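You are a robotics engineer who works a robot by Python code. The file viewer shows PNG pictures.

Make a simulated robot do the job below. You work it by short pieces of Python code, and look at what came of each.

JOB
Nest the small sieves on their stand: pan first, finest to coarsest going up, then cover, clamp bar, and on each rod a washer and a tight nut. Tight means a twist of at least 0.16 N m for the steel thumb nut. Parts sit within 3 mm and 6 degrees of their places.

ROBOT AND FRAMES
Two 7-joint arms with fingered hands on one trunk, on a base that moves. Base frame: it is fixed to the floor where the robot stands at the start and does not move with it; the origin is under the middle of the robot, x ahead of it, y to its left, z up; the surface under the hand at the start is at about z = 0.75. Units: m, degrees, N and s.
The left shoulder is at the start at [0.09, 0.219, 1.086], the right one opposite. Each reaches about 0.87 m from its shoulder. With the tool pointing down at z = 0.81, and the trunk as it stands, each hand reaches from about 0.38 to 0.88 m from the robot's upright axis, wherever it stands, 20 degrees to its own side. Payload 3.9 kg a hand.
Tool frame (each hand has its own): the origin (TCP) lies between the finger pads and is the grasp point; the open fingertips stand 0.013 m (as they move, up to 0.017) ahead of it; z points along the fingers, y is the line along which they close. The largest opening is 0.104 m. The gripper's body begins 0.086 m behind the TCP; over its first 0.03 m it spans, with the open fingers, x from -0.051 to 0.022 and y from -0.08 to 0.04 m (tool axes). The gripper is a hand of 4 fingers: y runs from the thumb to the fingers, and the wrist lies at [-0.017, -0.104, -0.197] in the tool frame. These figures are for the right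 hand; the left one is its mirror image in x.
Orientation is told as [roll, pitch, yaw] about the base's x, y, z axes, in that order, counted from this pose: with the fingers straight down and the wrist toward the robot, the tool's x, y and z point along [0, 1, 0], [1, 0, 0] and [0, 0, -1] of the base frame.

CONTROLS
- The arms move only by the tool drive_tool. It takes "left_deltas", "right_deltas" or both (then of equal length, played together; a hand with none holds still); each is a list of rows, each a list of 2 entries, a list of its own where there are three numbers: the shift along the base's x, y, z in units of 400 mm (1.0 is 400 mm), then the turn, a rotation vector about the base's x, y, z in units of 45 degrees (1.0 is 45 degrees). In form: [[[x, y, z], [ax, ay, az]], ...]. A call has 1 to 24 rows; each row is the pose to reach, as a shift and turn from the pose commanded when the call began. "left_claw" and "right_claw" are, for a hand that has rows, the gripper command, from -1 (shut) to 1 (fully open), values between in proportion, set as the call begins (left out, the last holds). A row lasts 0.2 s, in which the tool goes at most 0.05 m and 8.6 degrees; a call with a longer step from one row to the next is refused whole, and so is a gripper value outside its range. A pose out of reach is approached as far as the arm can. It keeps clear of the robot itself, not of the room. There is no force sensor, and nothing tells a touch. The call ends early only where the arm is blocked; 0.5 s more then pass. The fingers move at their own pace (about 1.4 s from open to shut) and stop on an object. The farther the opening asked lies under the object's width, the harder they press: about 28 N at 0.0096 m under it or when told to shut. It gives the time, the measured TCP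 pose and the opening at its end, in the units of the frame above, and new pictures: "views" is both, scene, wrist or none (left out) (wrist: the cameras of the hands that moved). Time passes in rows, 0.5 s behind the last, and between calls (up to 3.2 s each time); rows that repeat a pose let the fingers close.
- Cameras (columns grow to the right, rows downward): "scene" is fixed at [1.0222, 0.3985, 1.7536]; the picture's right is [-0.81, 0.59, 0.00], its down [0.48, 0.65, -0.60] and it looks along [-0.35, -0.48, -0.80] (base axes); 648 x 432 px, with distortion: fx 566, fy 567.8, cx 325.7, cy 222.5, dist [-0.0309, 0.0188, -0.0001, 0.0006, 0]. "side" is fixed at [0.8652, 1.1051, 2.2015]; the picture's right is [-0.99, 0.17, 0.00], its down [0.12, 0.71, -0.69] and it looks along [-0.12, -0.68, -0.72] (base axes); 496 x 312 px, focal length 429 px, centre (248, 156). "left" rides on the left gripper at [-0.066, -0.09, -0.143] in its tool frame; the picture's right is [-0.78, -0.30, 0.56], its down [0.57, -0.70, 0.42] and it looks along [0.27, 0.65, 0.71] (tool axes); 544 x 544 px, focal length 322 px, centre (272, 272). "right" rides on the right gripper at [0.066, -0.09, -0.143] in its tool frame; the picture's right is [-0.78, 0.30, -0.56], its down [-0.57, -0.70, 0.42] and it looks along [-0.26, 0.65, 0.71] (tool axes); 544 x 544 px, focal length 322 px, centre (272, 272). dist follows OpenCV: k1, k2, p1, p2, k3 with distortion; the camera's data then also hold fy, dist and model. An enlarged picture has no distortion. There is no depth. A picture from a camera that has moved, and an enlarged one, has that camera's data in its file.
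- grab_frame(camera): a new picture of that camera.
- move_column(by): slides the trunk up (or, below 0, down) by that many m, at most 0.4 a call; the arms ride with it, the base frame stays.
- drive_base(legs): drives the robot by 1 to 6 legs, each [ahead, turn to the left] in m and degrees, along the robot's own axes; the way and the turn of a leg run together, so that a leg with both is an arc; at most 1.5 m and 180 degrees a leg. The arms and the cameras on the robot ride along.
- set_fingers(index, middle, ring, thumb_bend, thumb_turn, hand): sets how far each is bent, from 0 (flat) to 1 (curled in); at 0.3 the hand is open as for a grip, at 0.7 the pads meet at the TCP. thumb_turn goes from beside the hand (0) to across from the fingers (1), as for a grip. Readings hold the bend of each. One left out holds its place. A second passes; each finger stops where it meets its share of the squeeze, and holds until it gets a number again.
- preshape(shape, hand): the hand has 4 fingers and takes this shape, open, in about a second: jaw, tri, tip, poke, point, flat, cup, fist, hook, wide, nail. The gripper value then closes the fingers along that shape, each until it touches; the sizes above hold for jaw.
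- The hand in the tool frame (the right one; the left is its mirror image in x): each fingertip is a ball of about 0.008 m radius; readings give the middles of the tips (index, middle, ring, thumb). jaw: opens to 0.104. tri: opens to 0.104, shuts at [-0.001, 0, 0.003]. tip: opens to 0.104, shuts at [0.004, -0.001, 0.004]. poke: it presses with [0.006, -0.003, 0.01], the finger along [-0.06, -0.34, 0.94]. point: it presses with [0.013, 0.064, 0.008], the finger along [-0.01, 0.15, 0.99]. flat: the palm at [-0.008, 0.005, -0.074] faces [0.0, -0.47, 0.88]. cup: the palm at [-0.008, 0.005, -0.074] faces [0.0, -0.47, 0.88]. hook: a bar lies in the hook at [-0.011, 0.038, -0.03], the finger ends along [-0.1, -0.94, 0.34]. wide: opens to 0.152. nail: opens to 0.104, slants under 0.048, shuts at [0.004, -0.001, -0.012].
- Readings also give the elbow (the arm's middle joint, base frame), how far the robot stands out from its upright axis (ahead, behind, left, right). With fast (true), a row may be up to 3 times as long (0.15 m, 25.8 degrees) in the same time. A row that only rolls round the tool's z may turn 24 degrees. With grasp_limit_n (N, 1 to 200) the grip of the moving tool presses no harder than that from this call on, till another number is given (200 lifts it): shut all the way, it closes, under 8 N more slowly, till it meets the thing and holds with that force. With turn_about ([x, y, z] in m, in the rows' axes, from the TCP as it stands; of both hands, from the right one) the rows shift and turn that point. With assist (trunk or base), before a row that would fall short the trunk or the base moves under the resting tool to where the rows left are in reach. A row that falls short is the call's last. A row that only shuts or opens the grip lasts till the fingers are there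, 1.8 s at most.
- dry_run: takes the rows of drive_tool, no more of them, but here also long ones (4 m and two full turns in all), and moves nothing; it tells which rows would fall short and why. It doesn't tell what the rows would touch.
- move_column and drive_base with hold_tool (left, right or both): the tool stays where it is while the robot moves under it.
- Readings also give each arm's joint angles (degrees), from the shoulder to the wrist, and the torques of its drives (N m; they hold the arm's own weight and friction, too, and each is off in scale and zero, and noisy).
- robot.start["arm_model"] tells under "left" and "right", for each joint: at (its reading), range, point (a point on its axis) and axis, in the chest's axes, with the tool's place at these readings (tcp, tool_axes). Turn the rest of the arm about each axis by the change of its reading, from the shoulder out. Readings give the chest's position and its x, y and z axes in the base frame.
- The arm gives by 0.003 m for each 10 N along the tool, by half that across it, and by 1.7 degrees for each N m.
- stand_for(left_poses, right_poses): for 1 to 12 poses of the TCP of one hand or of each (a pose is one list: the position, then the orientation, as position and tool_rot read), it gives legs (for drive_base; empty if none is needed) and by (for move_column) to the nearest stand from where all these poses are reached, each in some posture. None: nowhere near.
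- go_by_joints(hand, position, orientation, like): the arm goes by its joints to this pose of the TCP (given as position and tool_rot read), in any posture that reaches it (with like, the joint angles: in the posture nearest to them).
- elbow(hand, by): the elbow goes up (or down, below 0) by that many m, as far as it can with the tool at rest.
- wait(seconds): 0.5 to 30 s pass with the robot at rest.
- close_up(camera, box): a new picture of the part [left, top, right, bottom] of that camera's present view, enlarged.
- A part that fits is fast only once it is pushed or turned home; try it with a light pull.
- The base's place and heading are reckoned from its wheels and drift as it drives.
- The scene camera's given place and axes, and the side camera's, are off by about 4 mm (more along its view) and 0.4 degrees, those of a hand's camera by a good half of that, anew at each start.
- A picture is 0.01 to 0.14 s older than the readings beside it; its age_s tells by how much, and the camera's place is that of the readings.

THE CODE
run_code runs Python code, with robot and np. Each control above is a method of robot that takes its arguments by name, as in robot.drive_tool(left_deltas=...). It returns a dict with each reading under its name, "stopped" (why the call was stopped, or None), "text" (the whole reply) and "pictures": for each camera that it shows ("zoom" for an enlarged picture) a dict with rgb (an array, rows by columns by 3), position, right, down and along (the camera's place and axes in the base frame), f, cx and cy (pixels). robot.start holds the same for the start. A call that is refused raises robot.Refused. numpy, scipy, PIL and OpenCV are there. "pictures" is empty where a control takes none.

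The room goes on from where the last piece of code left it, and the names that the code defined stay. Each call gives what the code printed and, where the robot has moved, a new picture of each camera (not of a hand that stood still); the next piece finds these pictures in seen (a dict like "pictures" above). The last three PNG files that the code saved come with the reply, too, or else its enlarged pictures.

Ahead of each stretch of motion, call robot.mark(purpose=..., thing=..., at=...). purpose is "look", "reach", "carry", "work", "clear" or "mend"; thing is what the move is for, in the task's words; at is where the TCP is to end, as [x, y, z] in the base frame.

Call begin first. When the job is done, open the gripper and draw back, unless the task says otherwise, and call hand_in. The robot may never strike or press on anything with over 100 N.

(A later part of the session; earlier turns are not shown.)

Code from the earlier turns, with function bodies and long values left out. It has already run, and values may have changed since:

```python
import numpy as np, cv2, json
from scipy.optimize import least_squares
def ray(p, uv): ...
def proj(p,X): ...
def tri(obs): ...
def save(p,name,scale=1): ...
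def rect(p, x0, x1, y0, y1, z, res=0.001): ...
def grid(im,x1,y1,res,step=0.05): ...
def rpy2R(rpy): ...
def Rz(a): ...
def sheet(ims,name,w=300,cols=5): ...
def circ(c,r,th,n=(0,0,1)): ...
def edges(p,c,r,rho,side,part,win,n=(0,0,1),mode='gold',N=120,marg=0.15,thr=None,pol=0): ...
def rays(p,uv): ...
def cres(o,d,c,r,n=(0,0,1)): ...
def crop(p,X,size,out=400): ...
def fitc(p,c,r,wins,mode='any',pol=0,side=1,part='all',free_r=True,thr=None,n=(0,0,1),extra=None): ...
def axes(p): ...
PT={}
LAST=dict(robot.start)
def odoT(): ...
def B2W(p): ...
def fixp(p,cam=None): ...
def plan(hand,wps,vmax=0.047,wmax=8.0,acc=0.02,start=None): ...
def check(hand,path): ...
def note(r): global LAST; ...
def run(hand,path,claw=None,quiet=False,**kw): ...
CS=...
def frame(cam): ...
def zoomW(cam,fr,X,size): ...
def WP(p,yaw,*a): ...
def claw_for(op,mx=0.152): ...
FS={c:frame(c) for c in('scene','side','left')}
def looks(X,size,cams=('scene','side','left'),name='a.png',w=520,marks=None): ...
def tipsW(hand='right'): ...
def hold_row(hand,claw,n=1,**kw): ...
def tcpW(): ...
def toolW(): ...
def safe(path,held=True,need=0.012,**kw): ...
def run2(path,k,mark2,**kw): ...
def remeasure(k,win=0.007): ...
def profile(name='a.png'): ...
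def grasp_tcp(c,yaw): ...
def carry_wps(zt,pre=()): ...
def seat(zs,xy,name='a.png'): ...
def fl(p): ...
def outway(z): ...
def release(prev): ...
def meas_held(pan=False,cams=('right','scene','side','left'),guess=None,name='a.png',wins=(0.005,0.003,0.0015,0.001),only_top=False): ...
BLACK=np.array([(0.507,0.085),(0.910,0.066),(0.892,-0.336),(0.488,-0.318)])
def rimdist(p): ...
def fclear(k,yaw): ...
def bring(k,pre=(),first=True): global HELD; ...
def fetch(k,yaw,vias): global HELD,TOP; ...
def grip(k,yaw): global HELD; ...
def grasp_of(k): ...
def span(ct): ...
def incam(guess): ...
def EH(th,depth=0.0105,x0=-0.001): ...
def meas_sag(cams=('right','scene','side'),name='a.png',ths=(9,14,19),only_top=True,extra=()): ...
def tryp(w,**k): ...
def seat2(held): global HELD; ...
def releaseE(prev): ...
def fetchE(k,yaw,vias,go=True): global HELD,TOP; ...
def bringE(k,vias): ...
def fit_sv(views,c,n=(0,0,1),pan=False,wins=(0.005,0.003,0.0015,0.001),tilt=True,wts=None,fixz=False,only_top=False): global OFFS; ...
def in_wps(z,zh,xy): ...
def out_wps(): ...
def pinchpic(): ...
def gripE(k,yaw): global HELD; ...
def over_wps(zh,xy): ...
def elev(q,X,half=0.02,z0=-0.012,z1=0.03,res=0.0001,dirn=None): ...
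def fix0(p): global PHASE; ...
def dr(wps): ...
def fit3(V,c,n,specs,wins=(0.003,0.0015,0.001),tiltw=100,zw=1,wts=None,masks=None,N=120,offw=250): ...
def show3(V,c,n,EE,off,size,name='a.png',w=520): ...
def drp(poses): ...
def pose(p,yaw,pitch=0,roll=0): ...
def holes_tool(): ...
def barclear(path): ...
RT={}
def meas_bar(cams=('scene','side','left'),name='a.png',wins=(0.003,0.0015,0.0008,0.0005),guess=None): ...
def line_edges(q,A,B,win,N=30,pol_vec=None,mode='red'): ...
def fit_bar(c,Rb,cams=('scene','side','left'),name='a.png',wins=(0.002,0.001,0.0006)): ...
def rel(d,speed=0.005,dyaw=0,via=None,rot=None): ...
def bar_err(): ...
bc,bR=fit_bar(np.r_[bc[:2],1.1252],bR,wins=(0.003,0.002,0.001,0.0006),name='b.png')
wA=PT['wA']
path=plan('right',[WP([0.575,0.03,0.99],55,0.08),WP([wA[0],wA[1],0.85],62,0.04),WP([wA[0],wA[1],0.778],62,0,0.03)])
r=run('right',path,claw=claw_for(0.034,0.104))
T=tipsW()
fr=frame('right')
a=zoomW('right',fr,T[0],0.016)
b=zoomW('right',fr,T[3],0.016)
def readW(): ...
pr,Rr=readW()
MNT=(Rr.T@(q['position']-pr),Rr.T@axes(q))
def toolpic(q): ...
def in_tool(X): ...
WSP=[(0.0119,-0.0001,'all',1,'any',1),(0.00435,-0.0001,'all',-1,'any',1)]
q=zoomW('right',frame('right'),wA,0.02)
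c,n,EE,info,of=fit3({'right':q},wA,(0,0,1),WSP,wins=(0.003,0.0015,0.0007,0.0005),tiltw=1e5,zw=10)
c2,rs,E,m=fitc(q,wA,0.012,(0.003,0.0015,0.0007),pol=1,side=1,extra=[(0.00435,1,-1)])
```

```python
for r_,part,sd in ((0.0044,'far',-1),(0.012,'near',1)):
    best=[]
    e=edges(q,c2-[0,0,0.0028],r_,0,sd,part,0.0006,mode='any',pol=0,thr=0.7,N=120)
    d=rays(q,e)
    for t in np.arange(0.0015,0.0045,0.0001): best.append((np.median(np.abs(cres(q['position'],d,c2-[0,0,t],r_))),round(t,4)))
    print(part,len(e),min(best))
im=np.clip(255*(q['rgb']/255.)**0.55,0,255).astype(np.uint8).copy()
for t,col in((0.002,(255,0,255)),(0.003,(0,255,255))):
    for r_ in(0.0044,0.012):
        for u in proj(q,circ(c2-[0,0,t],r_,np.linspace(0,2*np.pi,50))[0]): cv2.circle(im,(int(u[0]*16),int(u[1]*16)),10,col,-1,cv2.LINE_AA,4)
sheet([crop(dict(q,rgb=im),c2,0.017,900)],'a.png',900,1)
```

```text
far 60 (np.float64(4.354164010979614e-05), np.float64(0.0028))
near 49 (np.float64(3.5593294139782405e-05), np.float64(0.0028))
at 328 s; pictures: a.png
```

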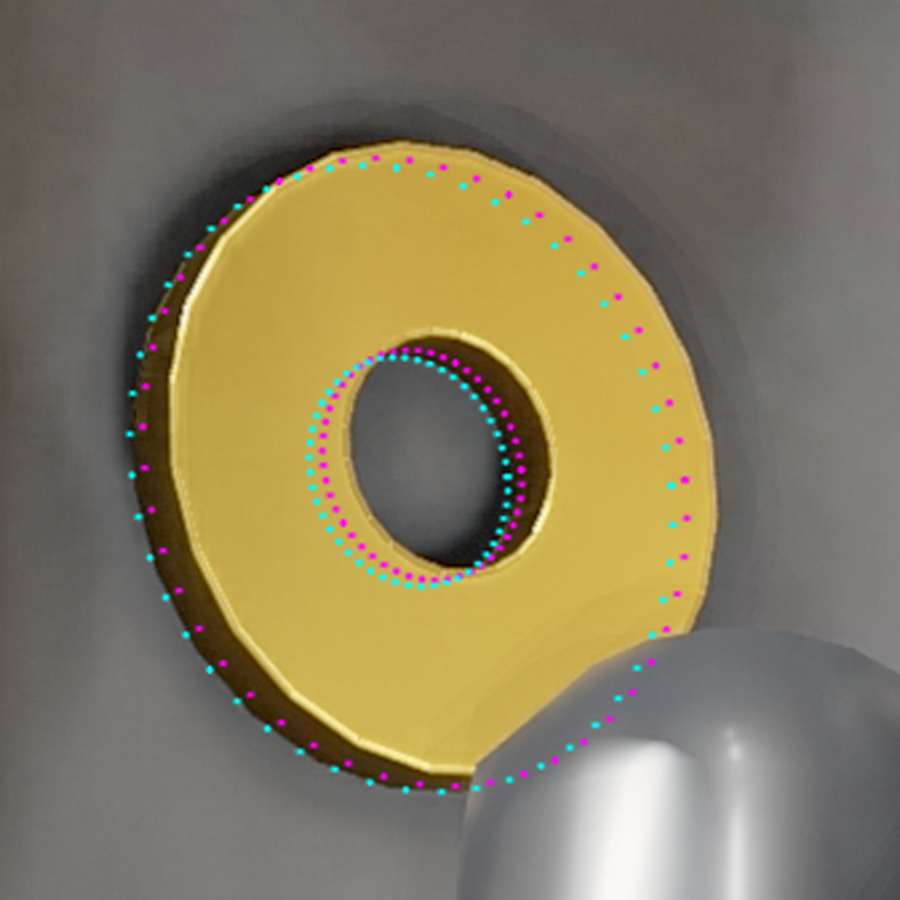

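```python
def washer_tool(g,name='a.png',tilt=False,wins=(0.003,0.0015,0.0007,0.0005)):
    """washer's top centre in the tool frame, by the hand camera"""
    pr,Rr=readW(); X=pr+Rr@np.array(g); q=zoomW('right',frame('right'),X,0.02)
    sp=[(0.012,0,'all',1,'any',1),(0.00443,0,'all',-1,'any',1)]
    c,n,EE,info,of=fit3({'right':q},X,(0,0,1),sp,wins=wins,tiltw=100 if tilt else 1e5,zw=10)
    print('washer in tool',np.round(in_tool(c)*1000,1),'tilt',np.round(np.degrees(n[:2]),1),info)
    if name: show3({'right':q},c,n,EE,of,0.024,name=name,w=700)
    return in_tool(c),c,n
wt=in_tool(c2); PM=np.array([0.0043,-0.0011,0])
d=toolW()@((wt-PM)*[1,1,0]); print(d)
run('right',rel([d[0],d[1],-0.0265],via=[[d[0],d[1],-0.012]],speed=0.012))
wt,_,_=washer_tool([PM[0],PM[1],wt[2]-0.0265]); print(LAST['right_joint torques'],LAST['right_fingertips'])
```

```text
[0.0069 0.0013 0.    ]
t 329.0 right [0.5503 0.0368 0.7582] [0.2, -1.2, 61.4] cmd [0.5506 0.0365 0.7515] [ 0.   0.  61.5] open 0.0344 
  q [20.6, 35.8, -72.4, 79.5, -8.7, -31.8, 71.9] elbow [0.5, -0.3666, 1.1294] chest [0.1187, -0.2185, 1.3572] stopped None
washer in tool [ 12.9 -12.  -22.8] tilt [-0. -0.] {'right': (26, 0.13)}
[5.96, 2.83, 3.4, 2.57, -0.13, -0.19, -0.1] [[0.0087, 0.0237, -0.0122], [-0.0109, -0.0023, -0.0449], [-0.0303, -0.007, -0.0542], [0.0003, -0.0263, -0.0125]]
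at 329 s; pictures: scene, right, side, a.png
```

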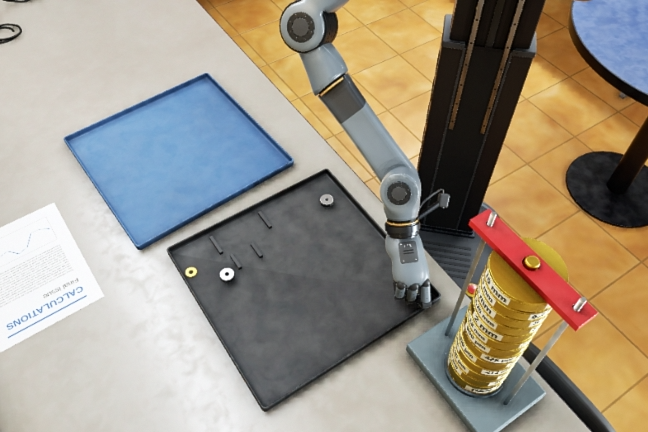

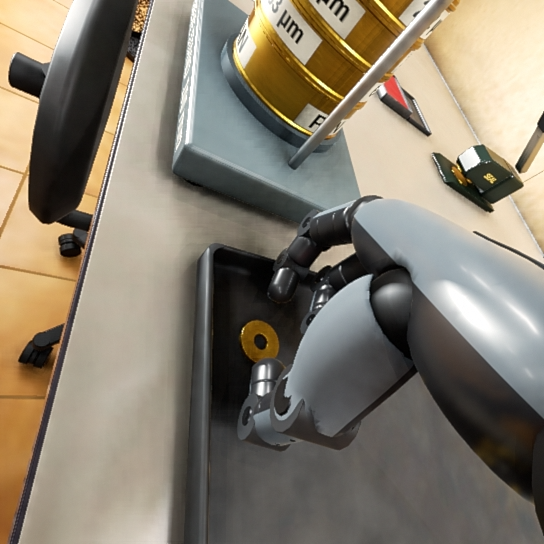

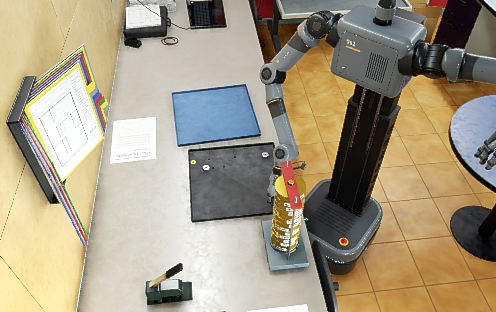

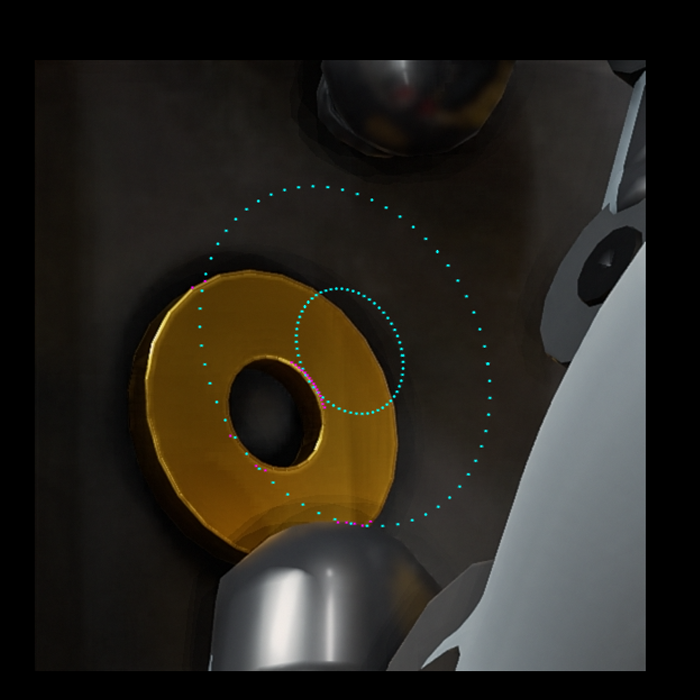

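```python
pr,Rr=readW(); g=in_tool(wA); print(g)
wt,c,n=washer_tool(g,name=None)
fr=frame('right'); q=zoomW('right',fr,pr+Rr@np.array([0,0.0,-0.005]),0.06)
gam=lambda im,g=0.55:np.clip(255*(im/255.)**g,0,255).astype(np.uint8)
a=zoomW('right',fr,pr+Rr@np.array([0.008,0.036,-0.015]),0.03); b=zoomW('right',fr,pr+Rr@np.array([0.0,-0.04,-0.015]),0.03)
s=zoomW('scene',FS['scene'],pr+Rr@np.array([0.0,0.02,-0.015]),0.05)
sheet([gam(q['rgb']),gam(a['rgb']),gam(b['rgb']),gam(crop(s,pr+Rr@np.array([0.0,0.02,-0.015]),0.05,544))],'a.png',700,2)
print(LAST['right_elbow'],BLACK)
```

```text
[ 0.0051 -0.0045  0.0021]
washer in tool [ 5.2 -4.   3. ] tilt [-0. -0.] {'right': (221, 0.02)}
[0.5, -0.3666, 1.1294] [[ 0.507  0.085]
 [ 0.91   0.066]
 [ 0.892 -0.336]
 [ 0.488 -0.318]]
at 329 s; pictures: a.png
```

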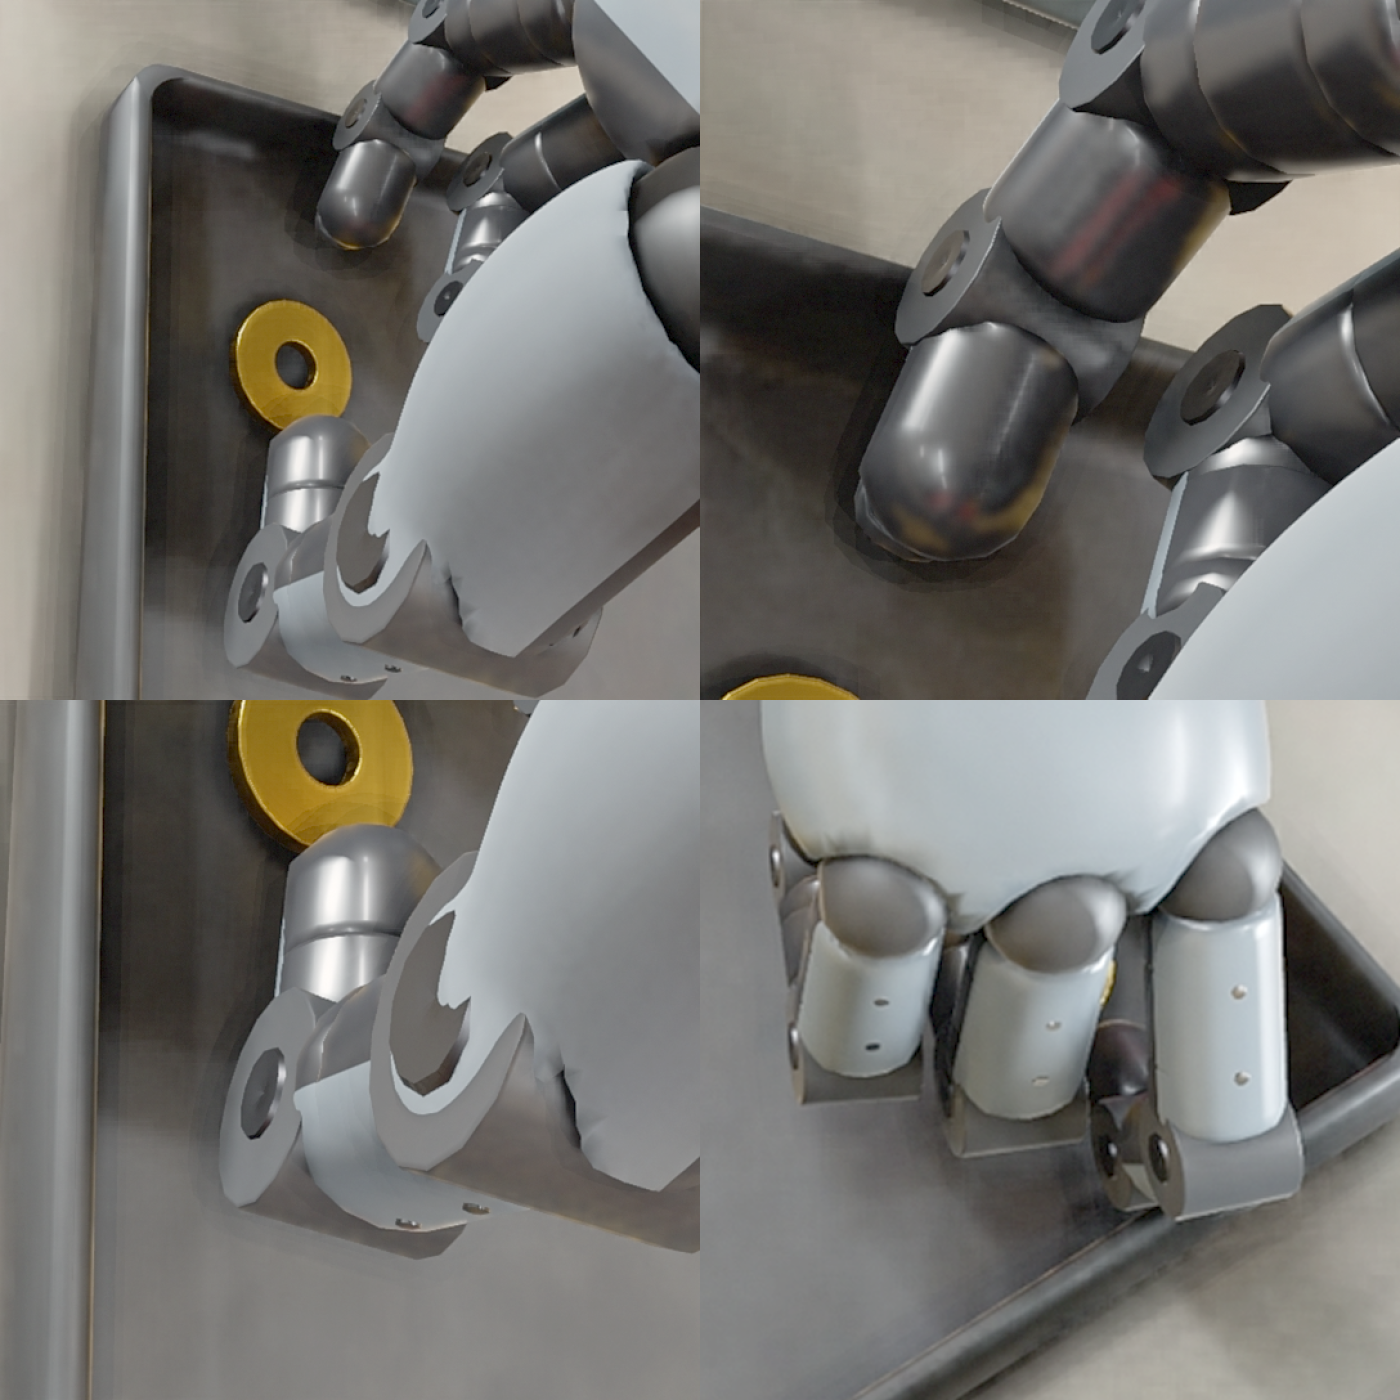

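```python
def on_tool_x(q,uv,xt):
    o,d=ray(q,uv); pr,Rr=readW(); ot=Rr.T@(o-pr); dt=Rr.T@d; return ot+dt*(xt-ot[0])/dt[0]
k=544/700
for nm,pic,uv,xs in(('index DIP',a,((940-700)*k,262*k),(0.018,0.020,0.022)),('index PIP',a,((1115-700)*k,25*k),(0.020,0.022,0.024)),('thumb IP',b,(262*k,(1093-700)*k),(0.010,0.012,0.014)),('thumb MP',b,(425*k,(1010-700)*k),(0.012,0.014,0.016))):
    for xt in xs:
        t=on_tool_x(pic,uv,xt); print(nm,np.round(t*1000,1),'world',pr+Rr@t)
s=zoomW('scene',FS['scene'],pr+Rr@np.array([0.0,0.04,-0.02]),0.02)
cs=crop(s,pr+Rr@np.array([0.0,0.04,-0.02]),0.03,800)
s2=gam(s['rgb']); save(s2,'b.png') if False else None
sheet([s2],'b.png',1296,1)
print(s['rgb'].shape)
```

```text
index DIP [18.  43.1 -8.7] world [0.5505 0.0896 0.7679]
index DIP [ 20.   37.9 -13.9] world [0.5463 0.0858 0.773 ]
index DIP [ 22.   32.6 -19.2] world [0.542  0.082  0.7781]
index PIP [ 20.   56.6 -30.7] world [0.555  0.102  0.7902]
index PIP [ 22.   50.6 -35.3] world [0.5503 0.0975 0.7946]
index PIP [ 24.   44.6 -39.8] world [0.5457 0.0931 0.799 ]
thumb IP [ 10.  -49.3 -20.7] world [0.5141 0.0041 0.7779]
thumb IP [ 12.  -50.6 -24.8] world [0.5116 0.0037 0.782 ]
thumb IP [ 14. -52. -29.] world [0.5092 0.0034 0.7861]
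thumb MP [ 12.  -46.7 -45.9] world [0.5133 0.0068 0.8032]
thumb MP [ 14.  -48.2 -49.3] world [0.5108 0.0063 0.8065]
thumb MP [ 16.  -49.7 -52.6] world [0.5084 0.0059 0.8098]
(436, 648, 3)
at 329 s; pictures: b.png
```

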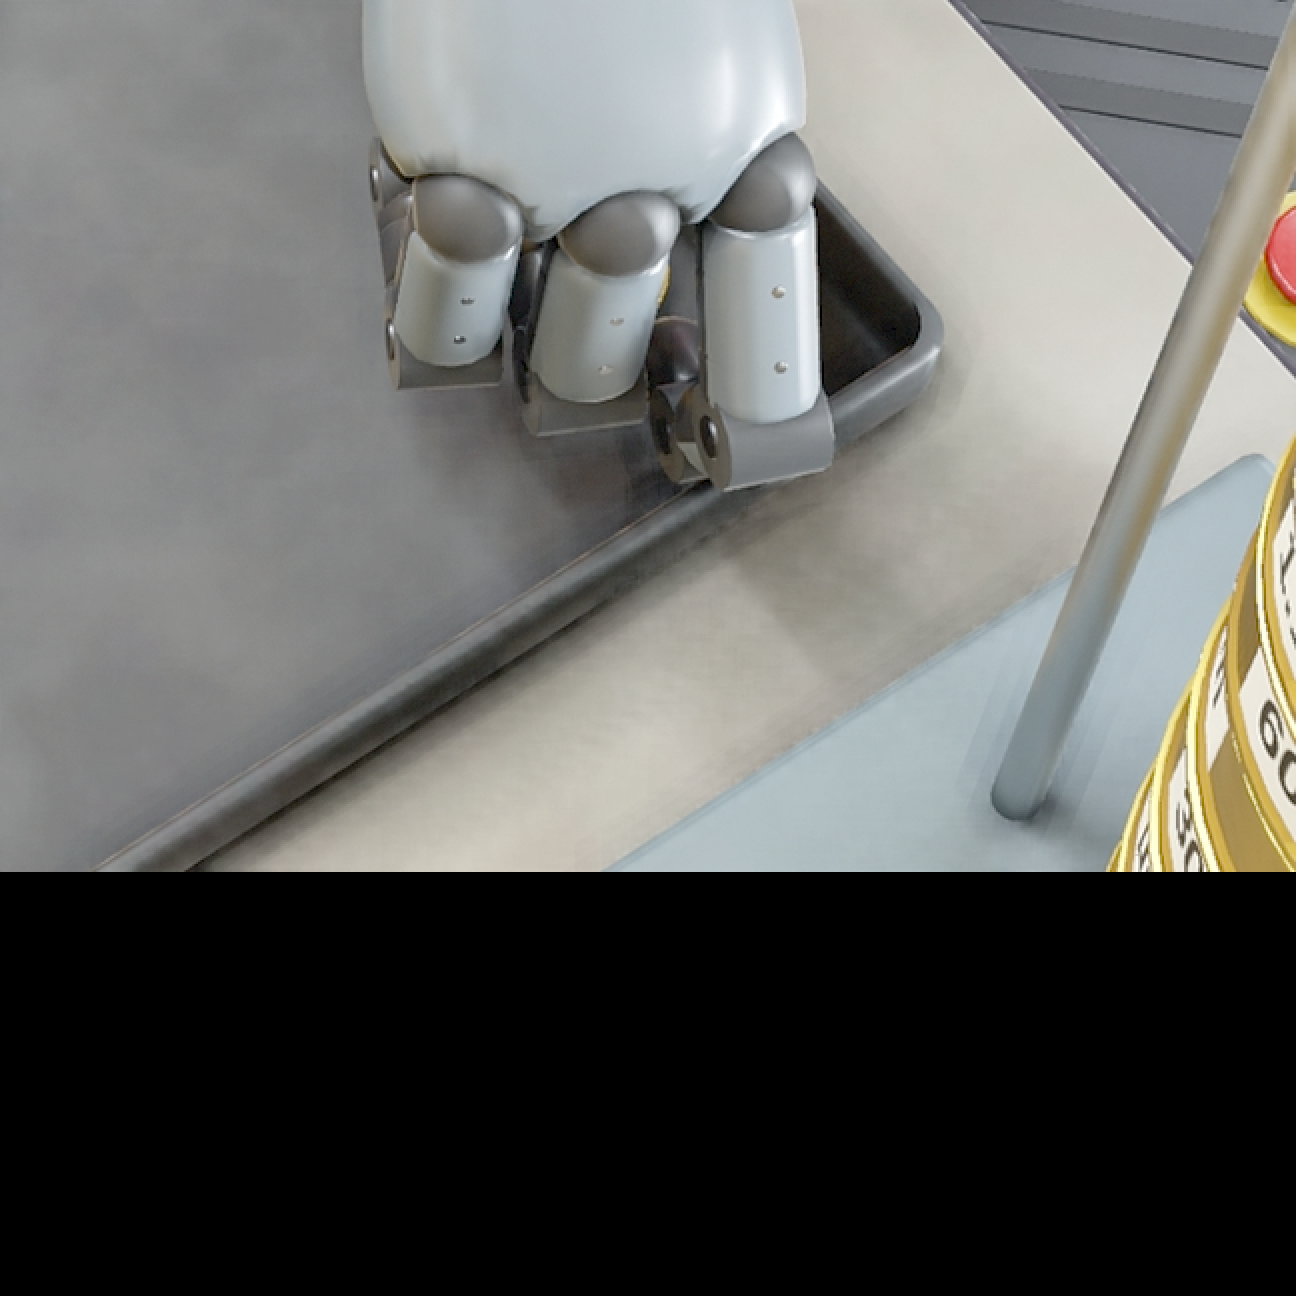

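```python
def joint2(qa,ua,qb,ub):
    oa,da=ray(qa,ua); ob,db=ray(qb,ub); ax=Rr@np.array([0.995,-0.1,0])
    f=lambda x:np.r_[np.cross(x[:3]+ax*x[3]-oa,da),np.cross(x[:3]-ax*x[3]-ob,db)]*1000
    sol=least_squares(f,np.r_[pr,0.009],x_scale=0.001); return sol.x,np.abs(sol.fun).max()
for nm,ua,ub in(('DIP',((940-700)*k,262*k),(663/2,438/2)),('PIP',((1115-700)*k,25*k),(709/2,437/2))):
    x,e=joint2(a,ua,s,ub); print(nm,x,np.round(in_tool(x[:3])*1000,1),e)
# rim corner top in both cameras
X,e=tri([(q,(150*k,72*k)),(s,(932/2,335/2))]); print('rim corner top',X,e)
X,e=tri([(q,(152*k,90*k)),(s,(920/2,338/2))]); print('rim inner corner',X,e)
```

```text
DIP [0.5533 0.0819 0.7739 0.0084] [ 12.   37.8 -14.8] 4.163336342344337e-14
PIP [0.5573 0.0933 0.7955 0.0086] [ 13.9  50.2 -36.3] 9.020562075079397e-14
rim corner top [0.5083 0.0886 0.7659] [0.00036526666940603185, 0.0003652666694061097]
rim inner corner [0.5094 0.0869 0.7637] [2.599631321715658e-05, 2.5996313217323768e-05]
at 329 s; pictures: none, as the robot has not moved
```

```python
qq=zoomW('right',frame('right'),np.array([0.53,0.055,0.758]),0.05); qq=dict(qq,rgb=gam(qq['rgb']))
qq['position']=qq['position']+(wA-c)  # tie to the washer
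ss=dict(s,rgb=gam(s['rgb']))
x0,x1,y0,y1,res=0.49,0.59,0.0,0.10,0.00015
def outline(th,shift=0):
    u=np.array([np.cos(np.radians(th)),np.sin(np.radians(th))]); v=np.array([-u[1],u[0]]); W=wA[:2]
    P=lambda x,y:W+u*(y+0.0011+shift)+v*(x-0.0043)
    return np.array([P(0.0005,0.016),P(0.0165,0.016),P(0.021,0.046),P(0.004,0.048)]),np.array([P(-0.009,-0.018),P(0.009,-0.018),P(0.012,-0.061),P(-0.012,-0.061)])
ims=[]
for p_,z in((qq,0.7635),(qq,0.753),(ss,0.7635),(ss,0.753)):
    im=grid(rect(p_,x0,x1,y0,y1,z,res),x1,y1,res,0.01); px=lambda X:np.stack([(y1-X[:,1])/res,(x1-X[:,0])/res],1).round().astype(np.int32)
    cv2.circle(im,tuple(int(v) for v in px(wA[None])[0]),int(0.012/res),(0,255,255),1)
    for o in outline(107,-0.003): cv2.polylines(im,[px(o)],True,(0,255,0),1)
    ims.append(im)
sheet(ims,'a.png',667,2)
```

```text
at 329 s; pictures: a.png
```

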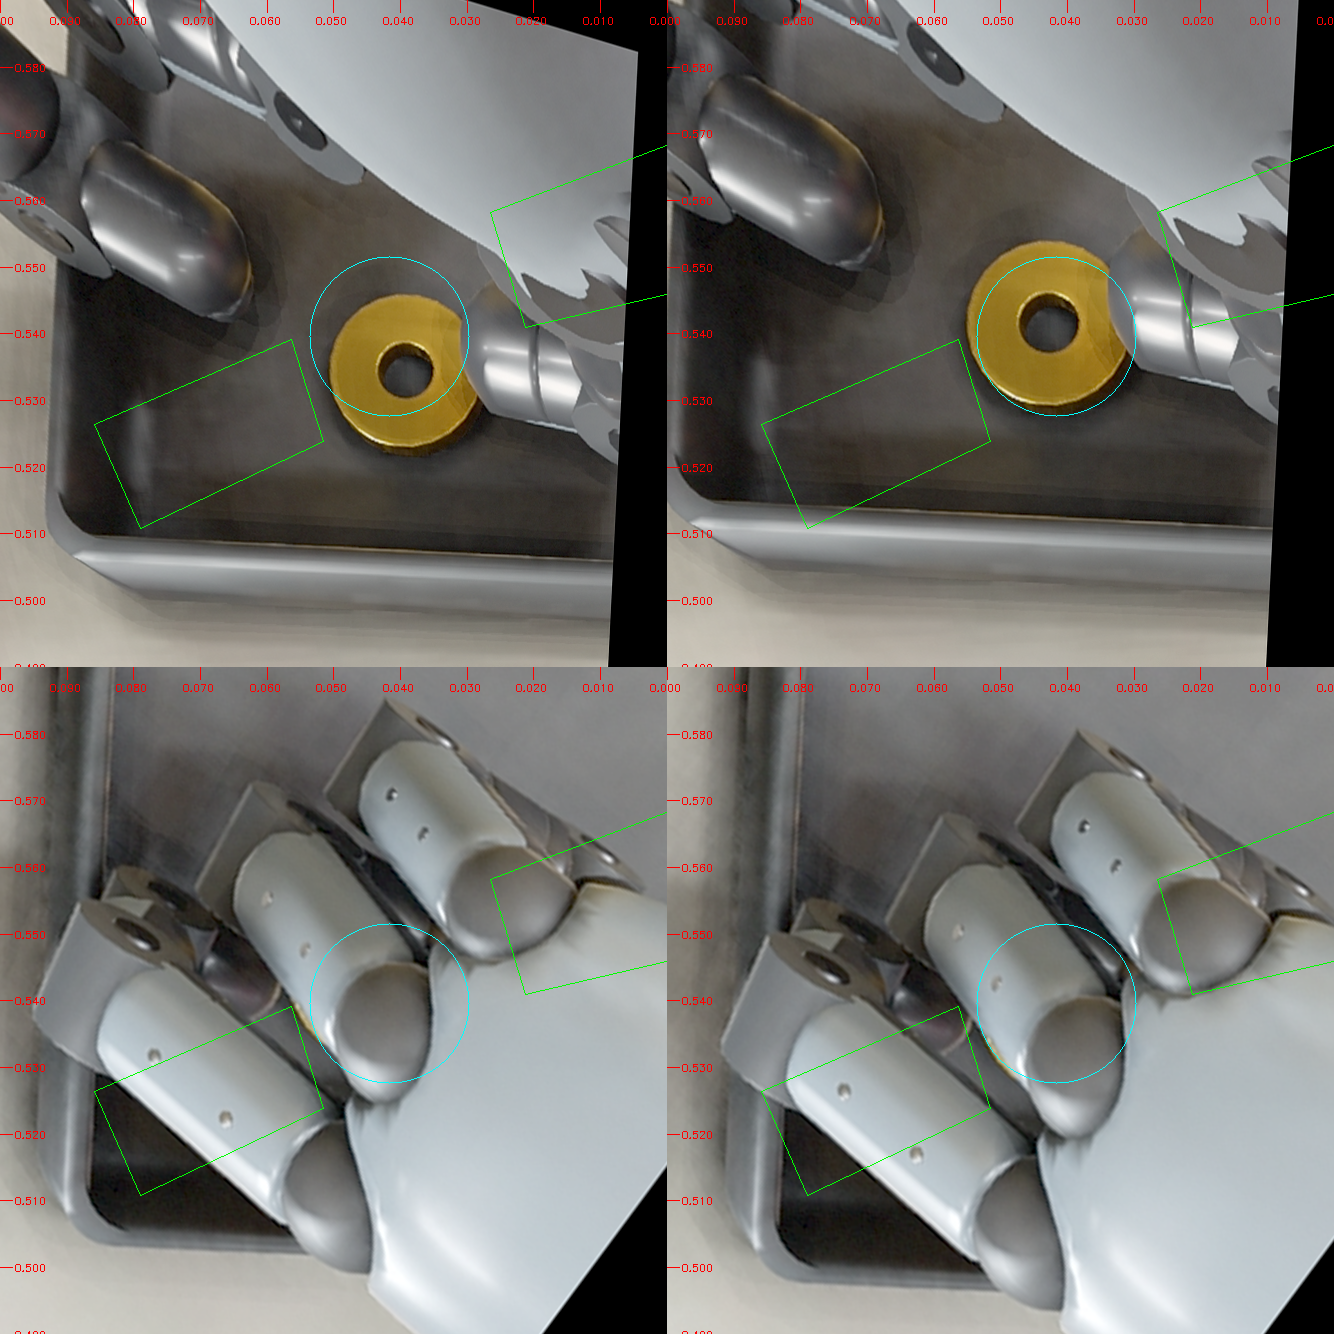

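```python
YW=107
def tcp_for(X,yaw,t):
    return np.array(X)-rpy2R([0,0,yaw])@np.array(t)
bias=np.array([0.0012,0.0004,0])*0
G=tcp_for(wA,YW,[0.0043,0.0005,0.0]); p=tcpW()
robot.mark(purpose='mend',thing='washer',at=fl([G[0],G[1],0.75]))
path=plan('right',[WP([p[0],p[1],0.764],62,0.003,0.008),WP([G[0],G[1],0.765],YW,0.003),WP([G[0],G[1],0.7595],YW,0,0.006)]); print(len(path),check('right',path))
r=run('right',path,claw=claw_for(0.031,0.104)); print(r['right_fingertips'],r['right_joint torques'])
wt,c,n=washer_tool(in_tool(wA))
```

```text
10 every row is in reach
t 331.4 right [0.5474 0.0355 0.7597] [-0.3, 0.1, 106.5] cmd [0.5479 0.036  0.7595] [  0.    0.  106.5] open 0.0308 
  q [49.4, 41.4, -107.7, 74.8, 17.0, 2.0, 46.0] elbow [0.578, -0.2938, 1.2146] chest [0.1206, -0.2156, 1.3571] stopped None
[[0.0092, 0.0225, -0.0117], [-0.011, -0.003, -0.0462], [-0.0303, -0.007, -0.0542], [0.0008, -0.0236, -0.0131]] [12.93, 4.12, 6.38, 1.39, -0.34, 0.45, -0.01]
washer in tool [2.9 2.1 4.2] tilt [-0.  0.] {'right': (224, 0.02)}
at 331 s; pictures: scene, right, side, a.png
```

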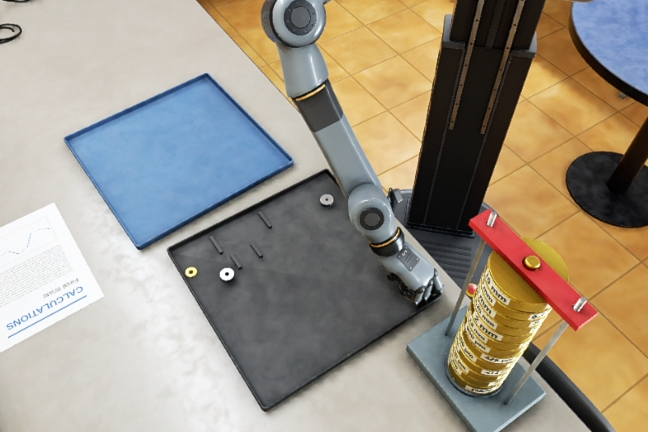

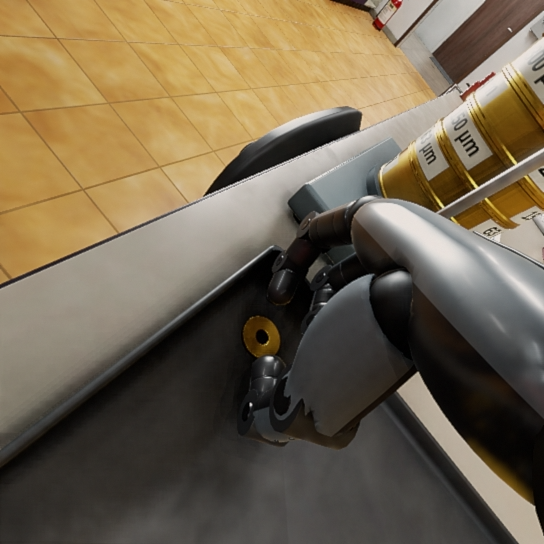

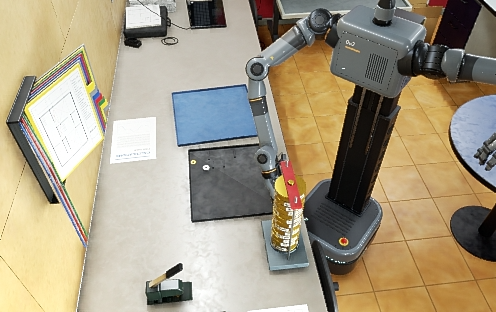

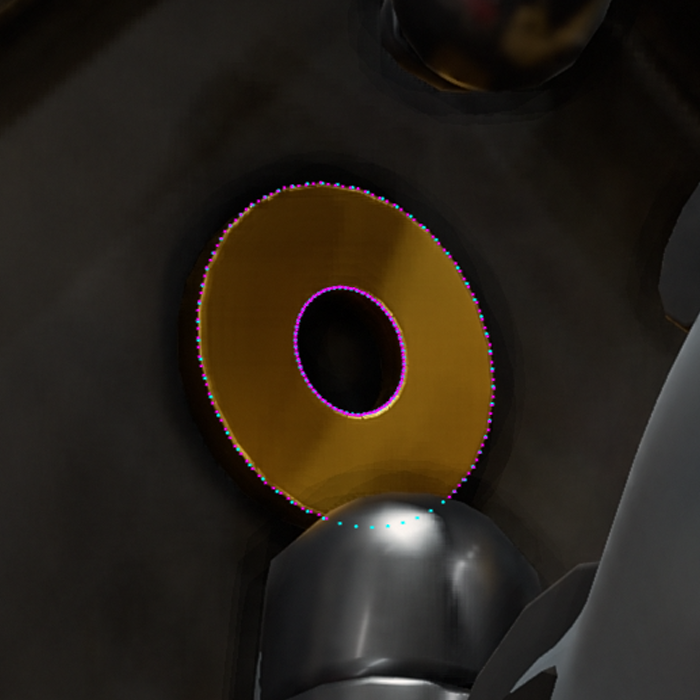

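```python
d=toolW()@((wt-[0.0048,0.0004,0])*[1,1,0]); print(d)
robot.mark(purpose='reach',thing='washer',at=fl(tcpW()+[d[0],d[1],-0.011]))
r=run('right',rel([d[0],d[1],-0.0095],via=[[d[0],d[1],-0.002]],speed=0.004)); print(r['right_fingertips'],r['right_joint torques'])
wt,c,n=washer_tool(in_tool(wA),name=None)
pr,Rr=readW(); q=zoomW('right',frame('right'),pr+Rr@np.array([0.004,0.005,-0.005]),0.04); im=gam(q['rgb']).copy()
for t in (r['right_fingertips'][0],r['right_fingertips'][3]):
    X=pr+Rr@np.array(t); u=proj(q,X)[0]; cv2.circle(im,(int(u[0]),int(u[1])),int(0.008*q['f']/np.linalg.norm(X-q['position'])),(0,255,255),1)
sheet([im],'a.png',900,1)
```

```text
[0.0013 0.0022 0.    ]
t 332.3 right [0.5495 0.036  0.75  ] [-0.3, 0.0, 106.2] cmd [0.5493 0.0382 0.75  ] [  0.    0.  106.5] open 0.0308 
  q [48.6, 39.7, -107.8, 71.9, 17.5, 3.1, 45.5] elbow [0.5746, -0.2913, 1.205] chest [0.1205, -0.2155, 1.3571] stopped None
[[0.0092, 0.0225, -0.0117], [-0.011, -0.003, -0.0462], [-0.0303, -0.007, -0.0542], [0.0008, -0.0236, -0.0131]] [12.87, 4.11, 6.28, 1.19, -0.37, 0.54, -0.07]
washer in tool [ 5.8  1.8 -5.9] tilt [-0.  0.] {'right': (240, 0.02)}
at 332 s; pictures: scene, right, side, a.png
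```

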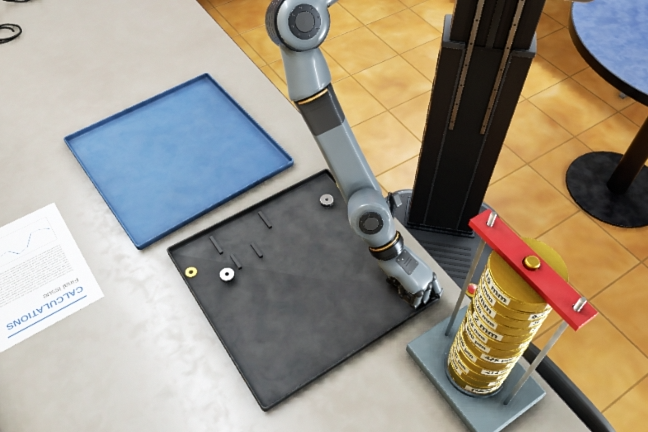

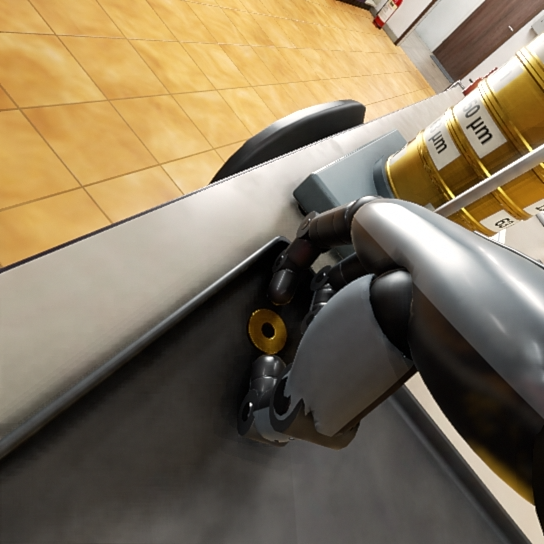

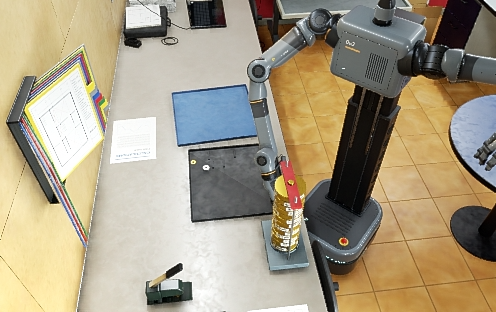

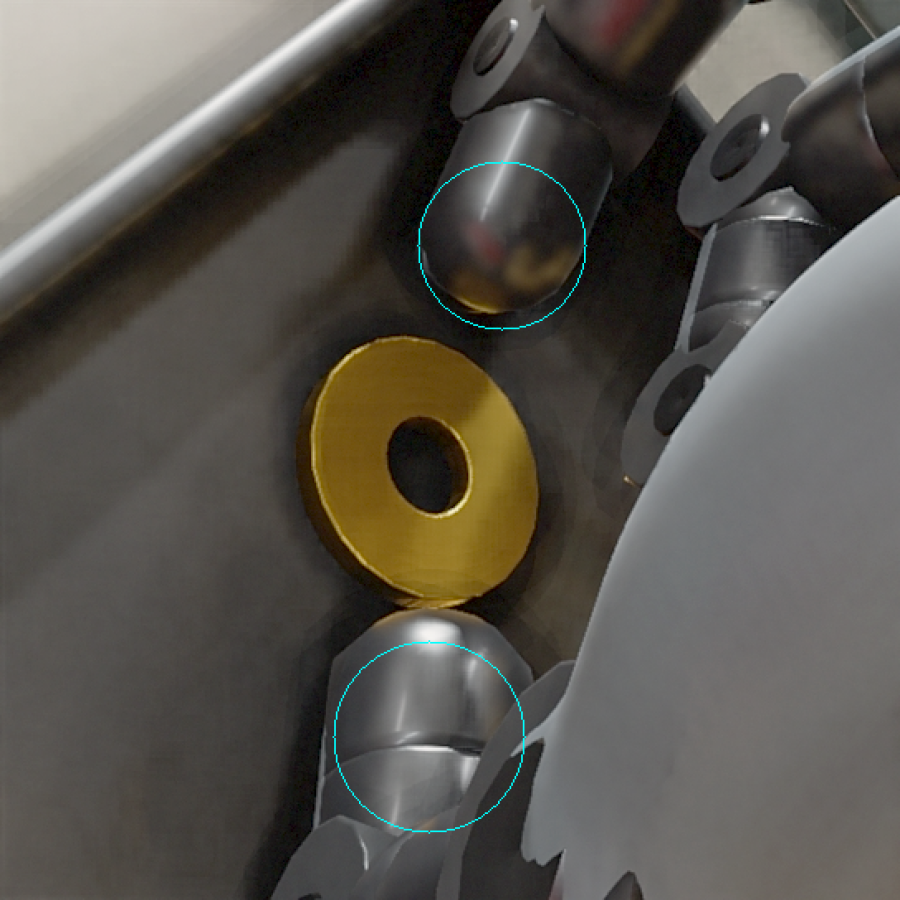

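```python
r=run('right',rel([0,0,-0.0027],speed=0.003)); print(r['right_fingertips'],r['right_joint torques'])
wt,c,n=washer_tool(in_tool(wA),name=None)
def pinchview(name='a.png',size=0.035,t=(0.004,0.0,-0.005)):
    pr,Rr=readW(); q=zoomW('right',frame('right'),pr+Rr@np.array(t),size); sheet([gam(q['rgb'],0.65)],name,800,1)
pinchview()
```

```text
t 332.9 right [0.5483 0.0367 0.7506] [-0.3, -0.2, 106.3] cmd [0.5493 0.0382 0.7473] [  0.    0.  106.5] open 0.0308 
  q [48.4, 39.3, -107.6, 71.3, 17.5, 3.4, 45.4] elbow [0.5755, -0.2922, 1.2037] chest [0.1209, -0.2171, 1.3572] stopped None
[[0.0092, 0.0225, -0.0117], [-0.011, -0.003, -0.0462], [-0.0303, -0.007, -0.0542], [0.0008, -0.0236, -0.0131]] [11.51, 2.79, 5.34, 1.07, -0.24, 0.5, -0.05]
washer in tool [ 4.4  1.6 -5.5] tilt [-0.  0.] {'right': (240, 0.02)}
at 333 s; pictures: scene, side, a.png
```

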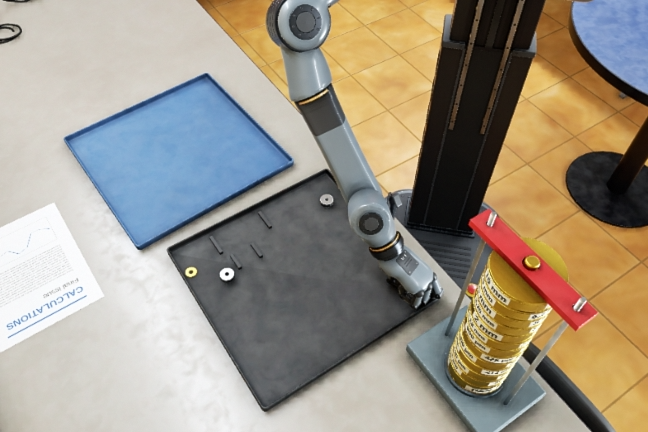

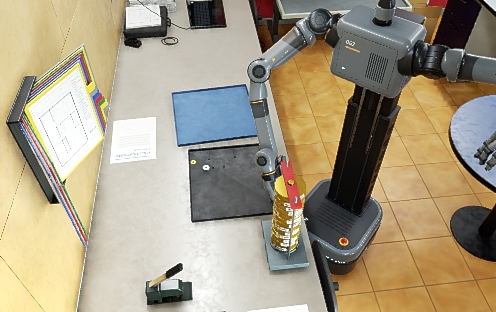

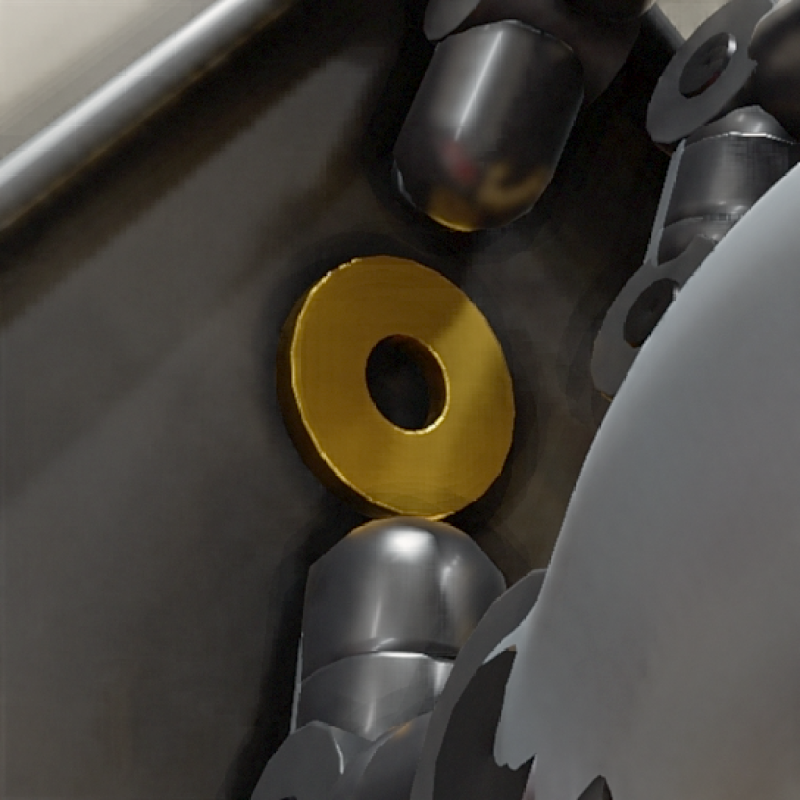

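```python
r=hold_row('right',-1,n=2,grasp_limit_n=5); print(r['right_fingertips'],r['right_joint torques'],r['right_bend'])
wt,c,n=washer_tool([0.0045,0.0005,-0.0058],name='b.png',tilt=True)
pinchview()
```

```text
t 333.8 right [0.548  0.0389 0.7497] [-0.3, -0.1, 106.3] cmd [0.5493 0.0382 0.7473] [  0.    0.  106.5] open 0.0185 
  q [48.5, 39.3, -107.7, 71.4, 17.5, 3.3, 45.5] elbow [0.5755, -0.2922, 1.2037] chest [0.121, -0.2168, 1.3571] stopped None
[[0.0077, 0.0143, -0.0122], [-0.011, -0.003, -0.0462], [-0.0303, -0.007, -0.0542], [0.0007, -0.0186, -0.0128]] [12.09, 4.8, 4.94, 0.93, -0.24, 0.03, -0.05] [0.73, 0.93, 0.95, 0.5, 1.0]
washer in tool [ 5.6 -3.  -6.2] tilt [-0.2 -0. ] {'right': (206, 0.02)}
at 334 s; pictures: scene, right, side, b.png, a.png
```

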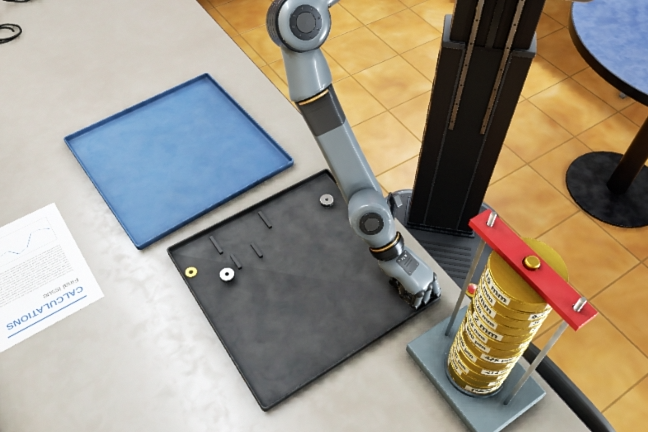

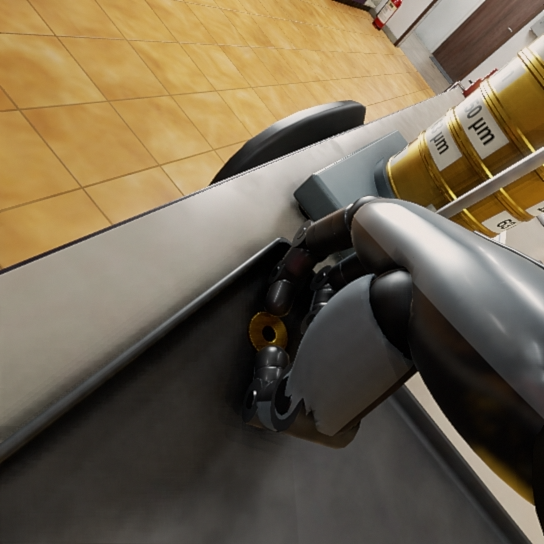

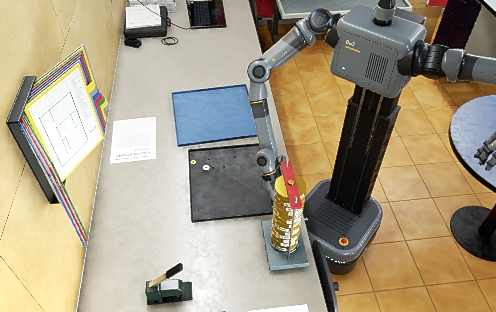

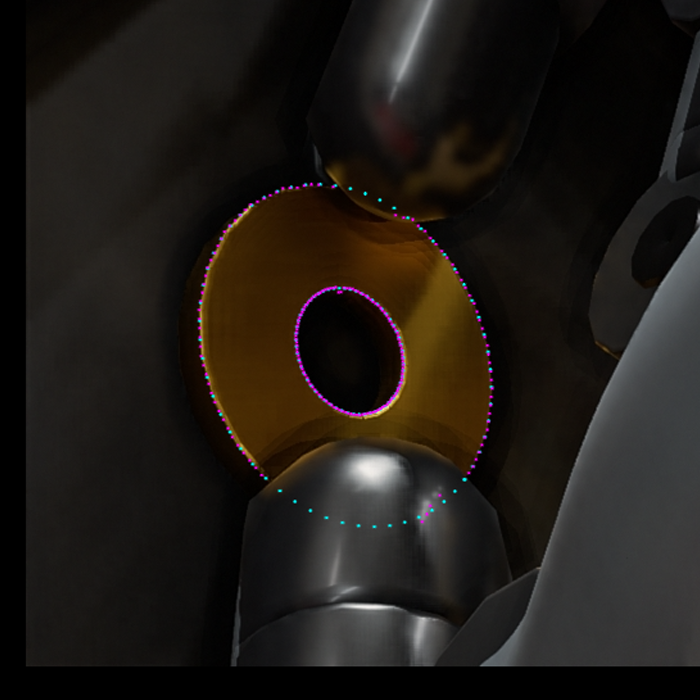

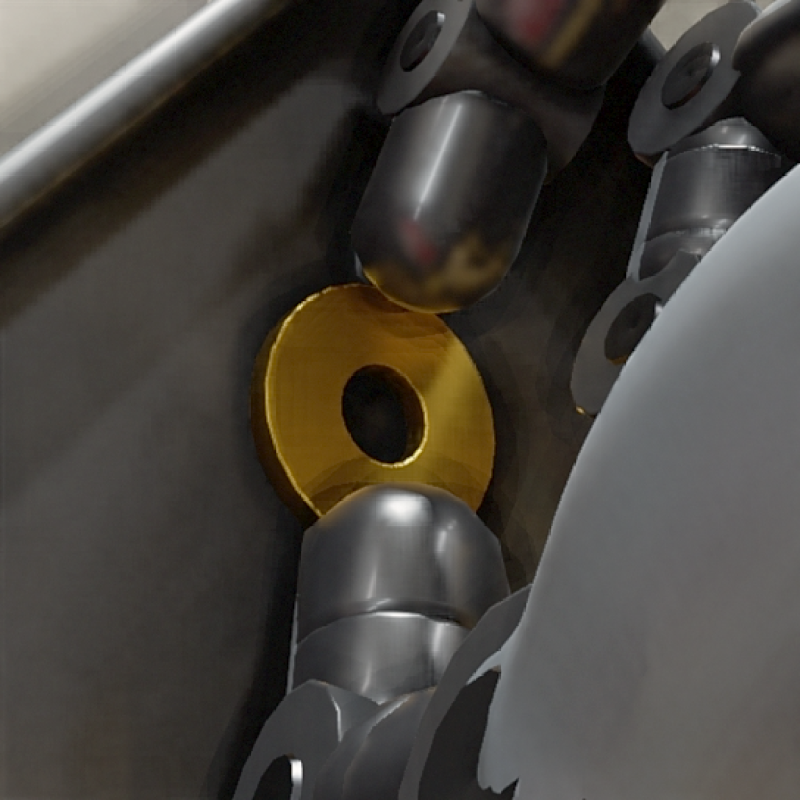

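```python
robot.mark(purpose='carry',thing='washer',at=fl(RT['top1']+[0,0,-0.024]))
r=run('right',rel([0.002,-0.002,0.03],via=[[0,0,0.015]],speed=0.008)); print(r['right_fingertips'],r['right_joint torques'],r['right_bend'])
wt,c,n=washer_tool(wt,name='b.png',tilt=True)
pinchview()
```

```text
t 335.1 right [0.5502 0.0367 0.7781] [-0.3, 0.0, 106.3] cmd [0.5513 0.0362 0.7773] [  0.    0.  106.5] open 0.0171 
  q [51.9, 43.9, -108.7, 79.0, 17.2, 0.9, 47.1] elbow [0.5869, -0.301, 1.2278] chest [0.119, -0.2159, 1.3572] stopped None
[[0.0077, 0.0143, -0.0122], [-0.0109, -0.0028, -0.055], [-0.029, -0.0059, -0.0622], [0.0006, -0.0176, -0.0126]] [13.86, 5.08, 6.21, 1.74, -0.27, 0.64, 0.01] [0.73, 0.99, 1.0, 0.5, 1.0]
washer in tool [ 5.6 -1.  -6.9] tilt [-0.7  0.3] {'right': (170, 0.03)}
at 335 s; pictures: scene, right, side, b.png, a.png
```

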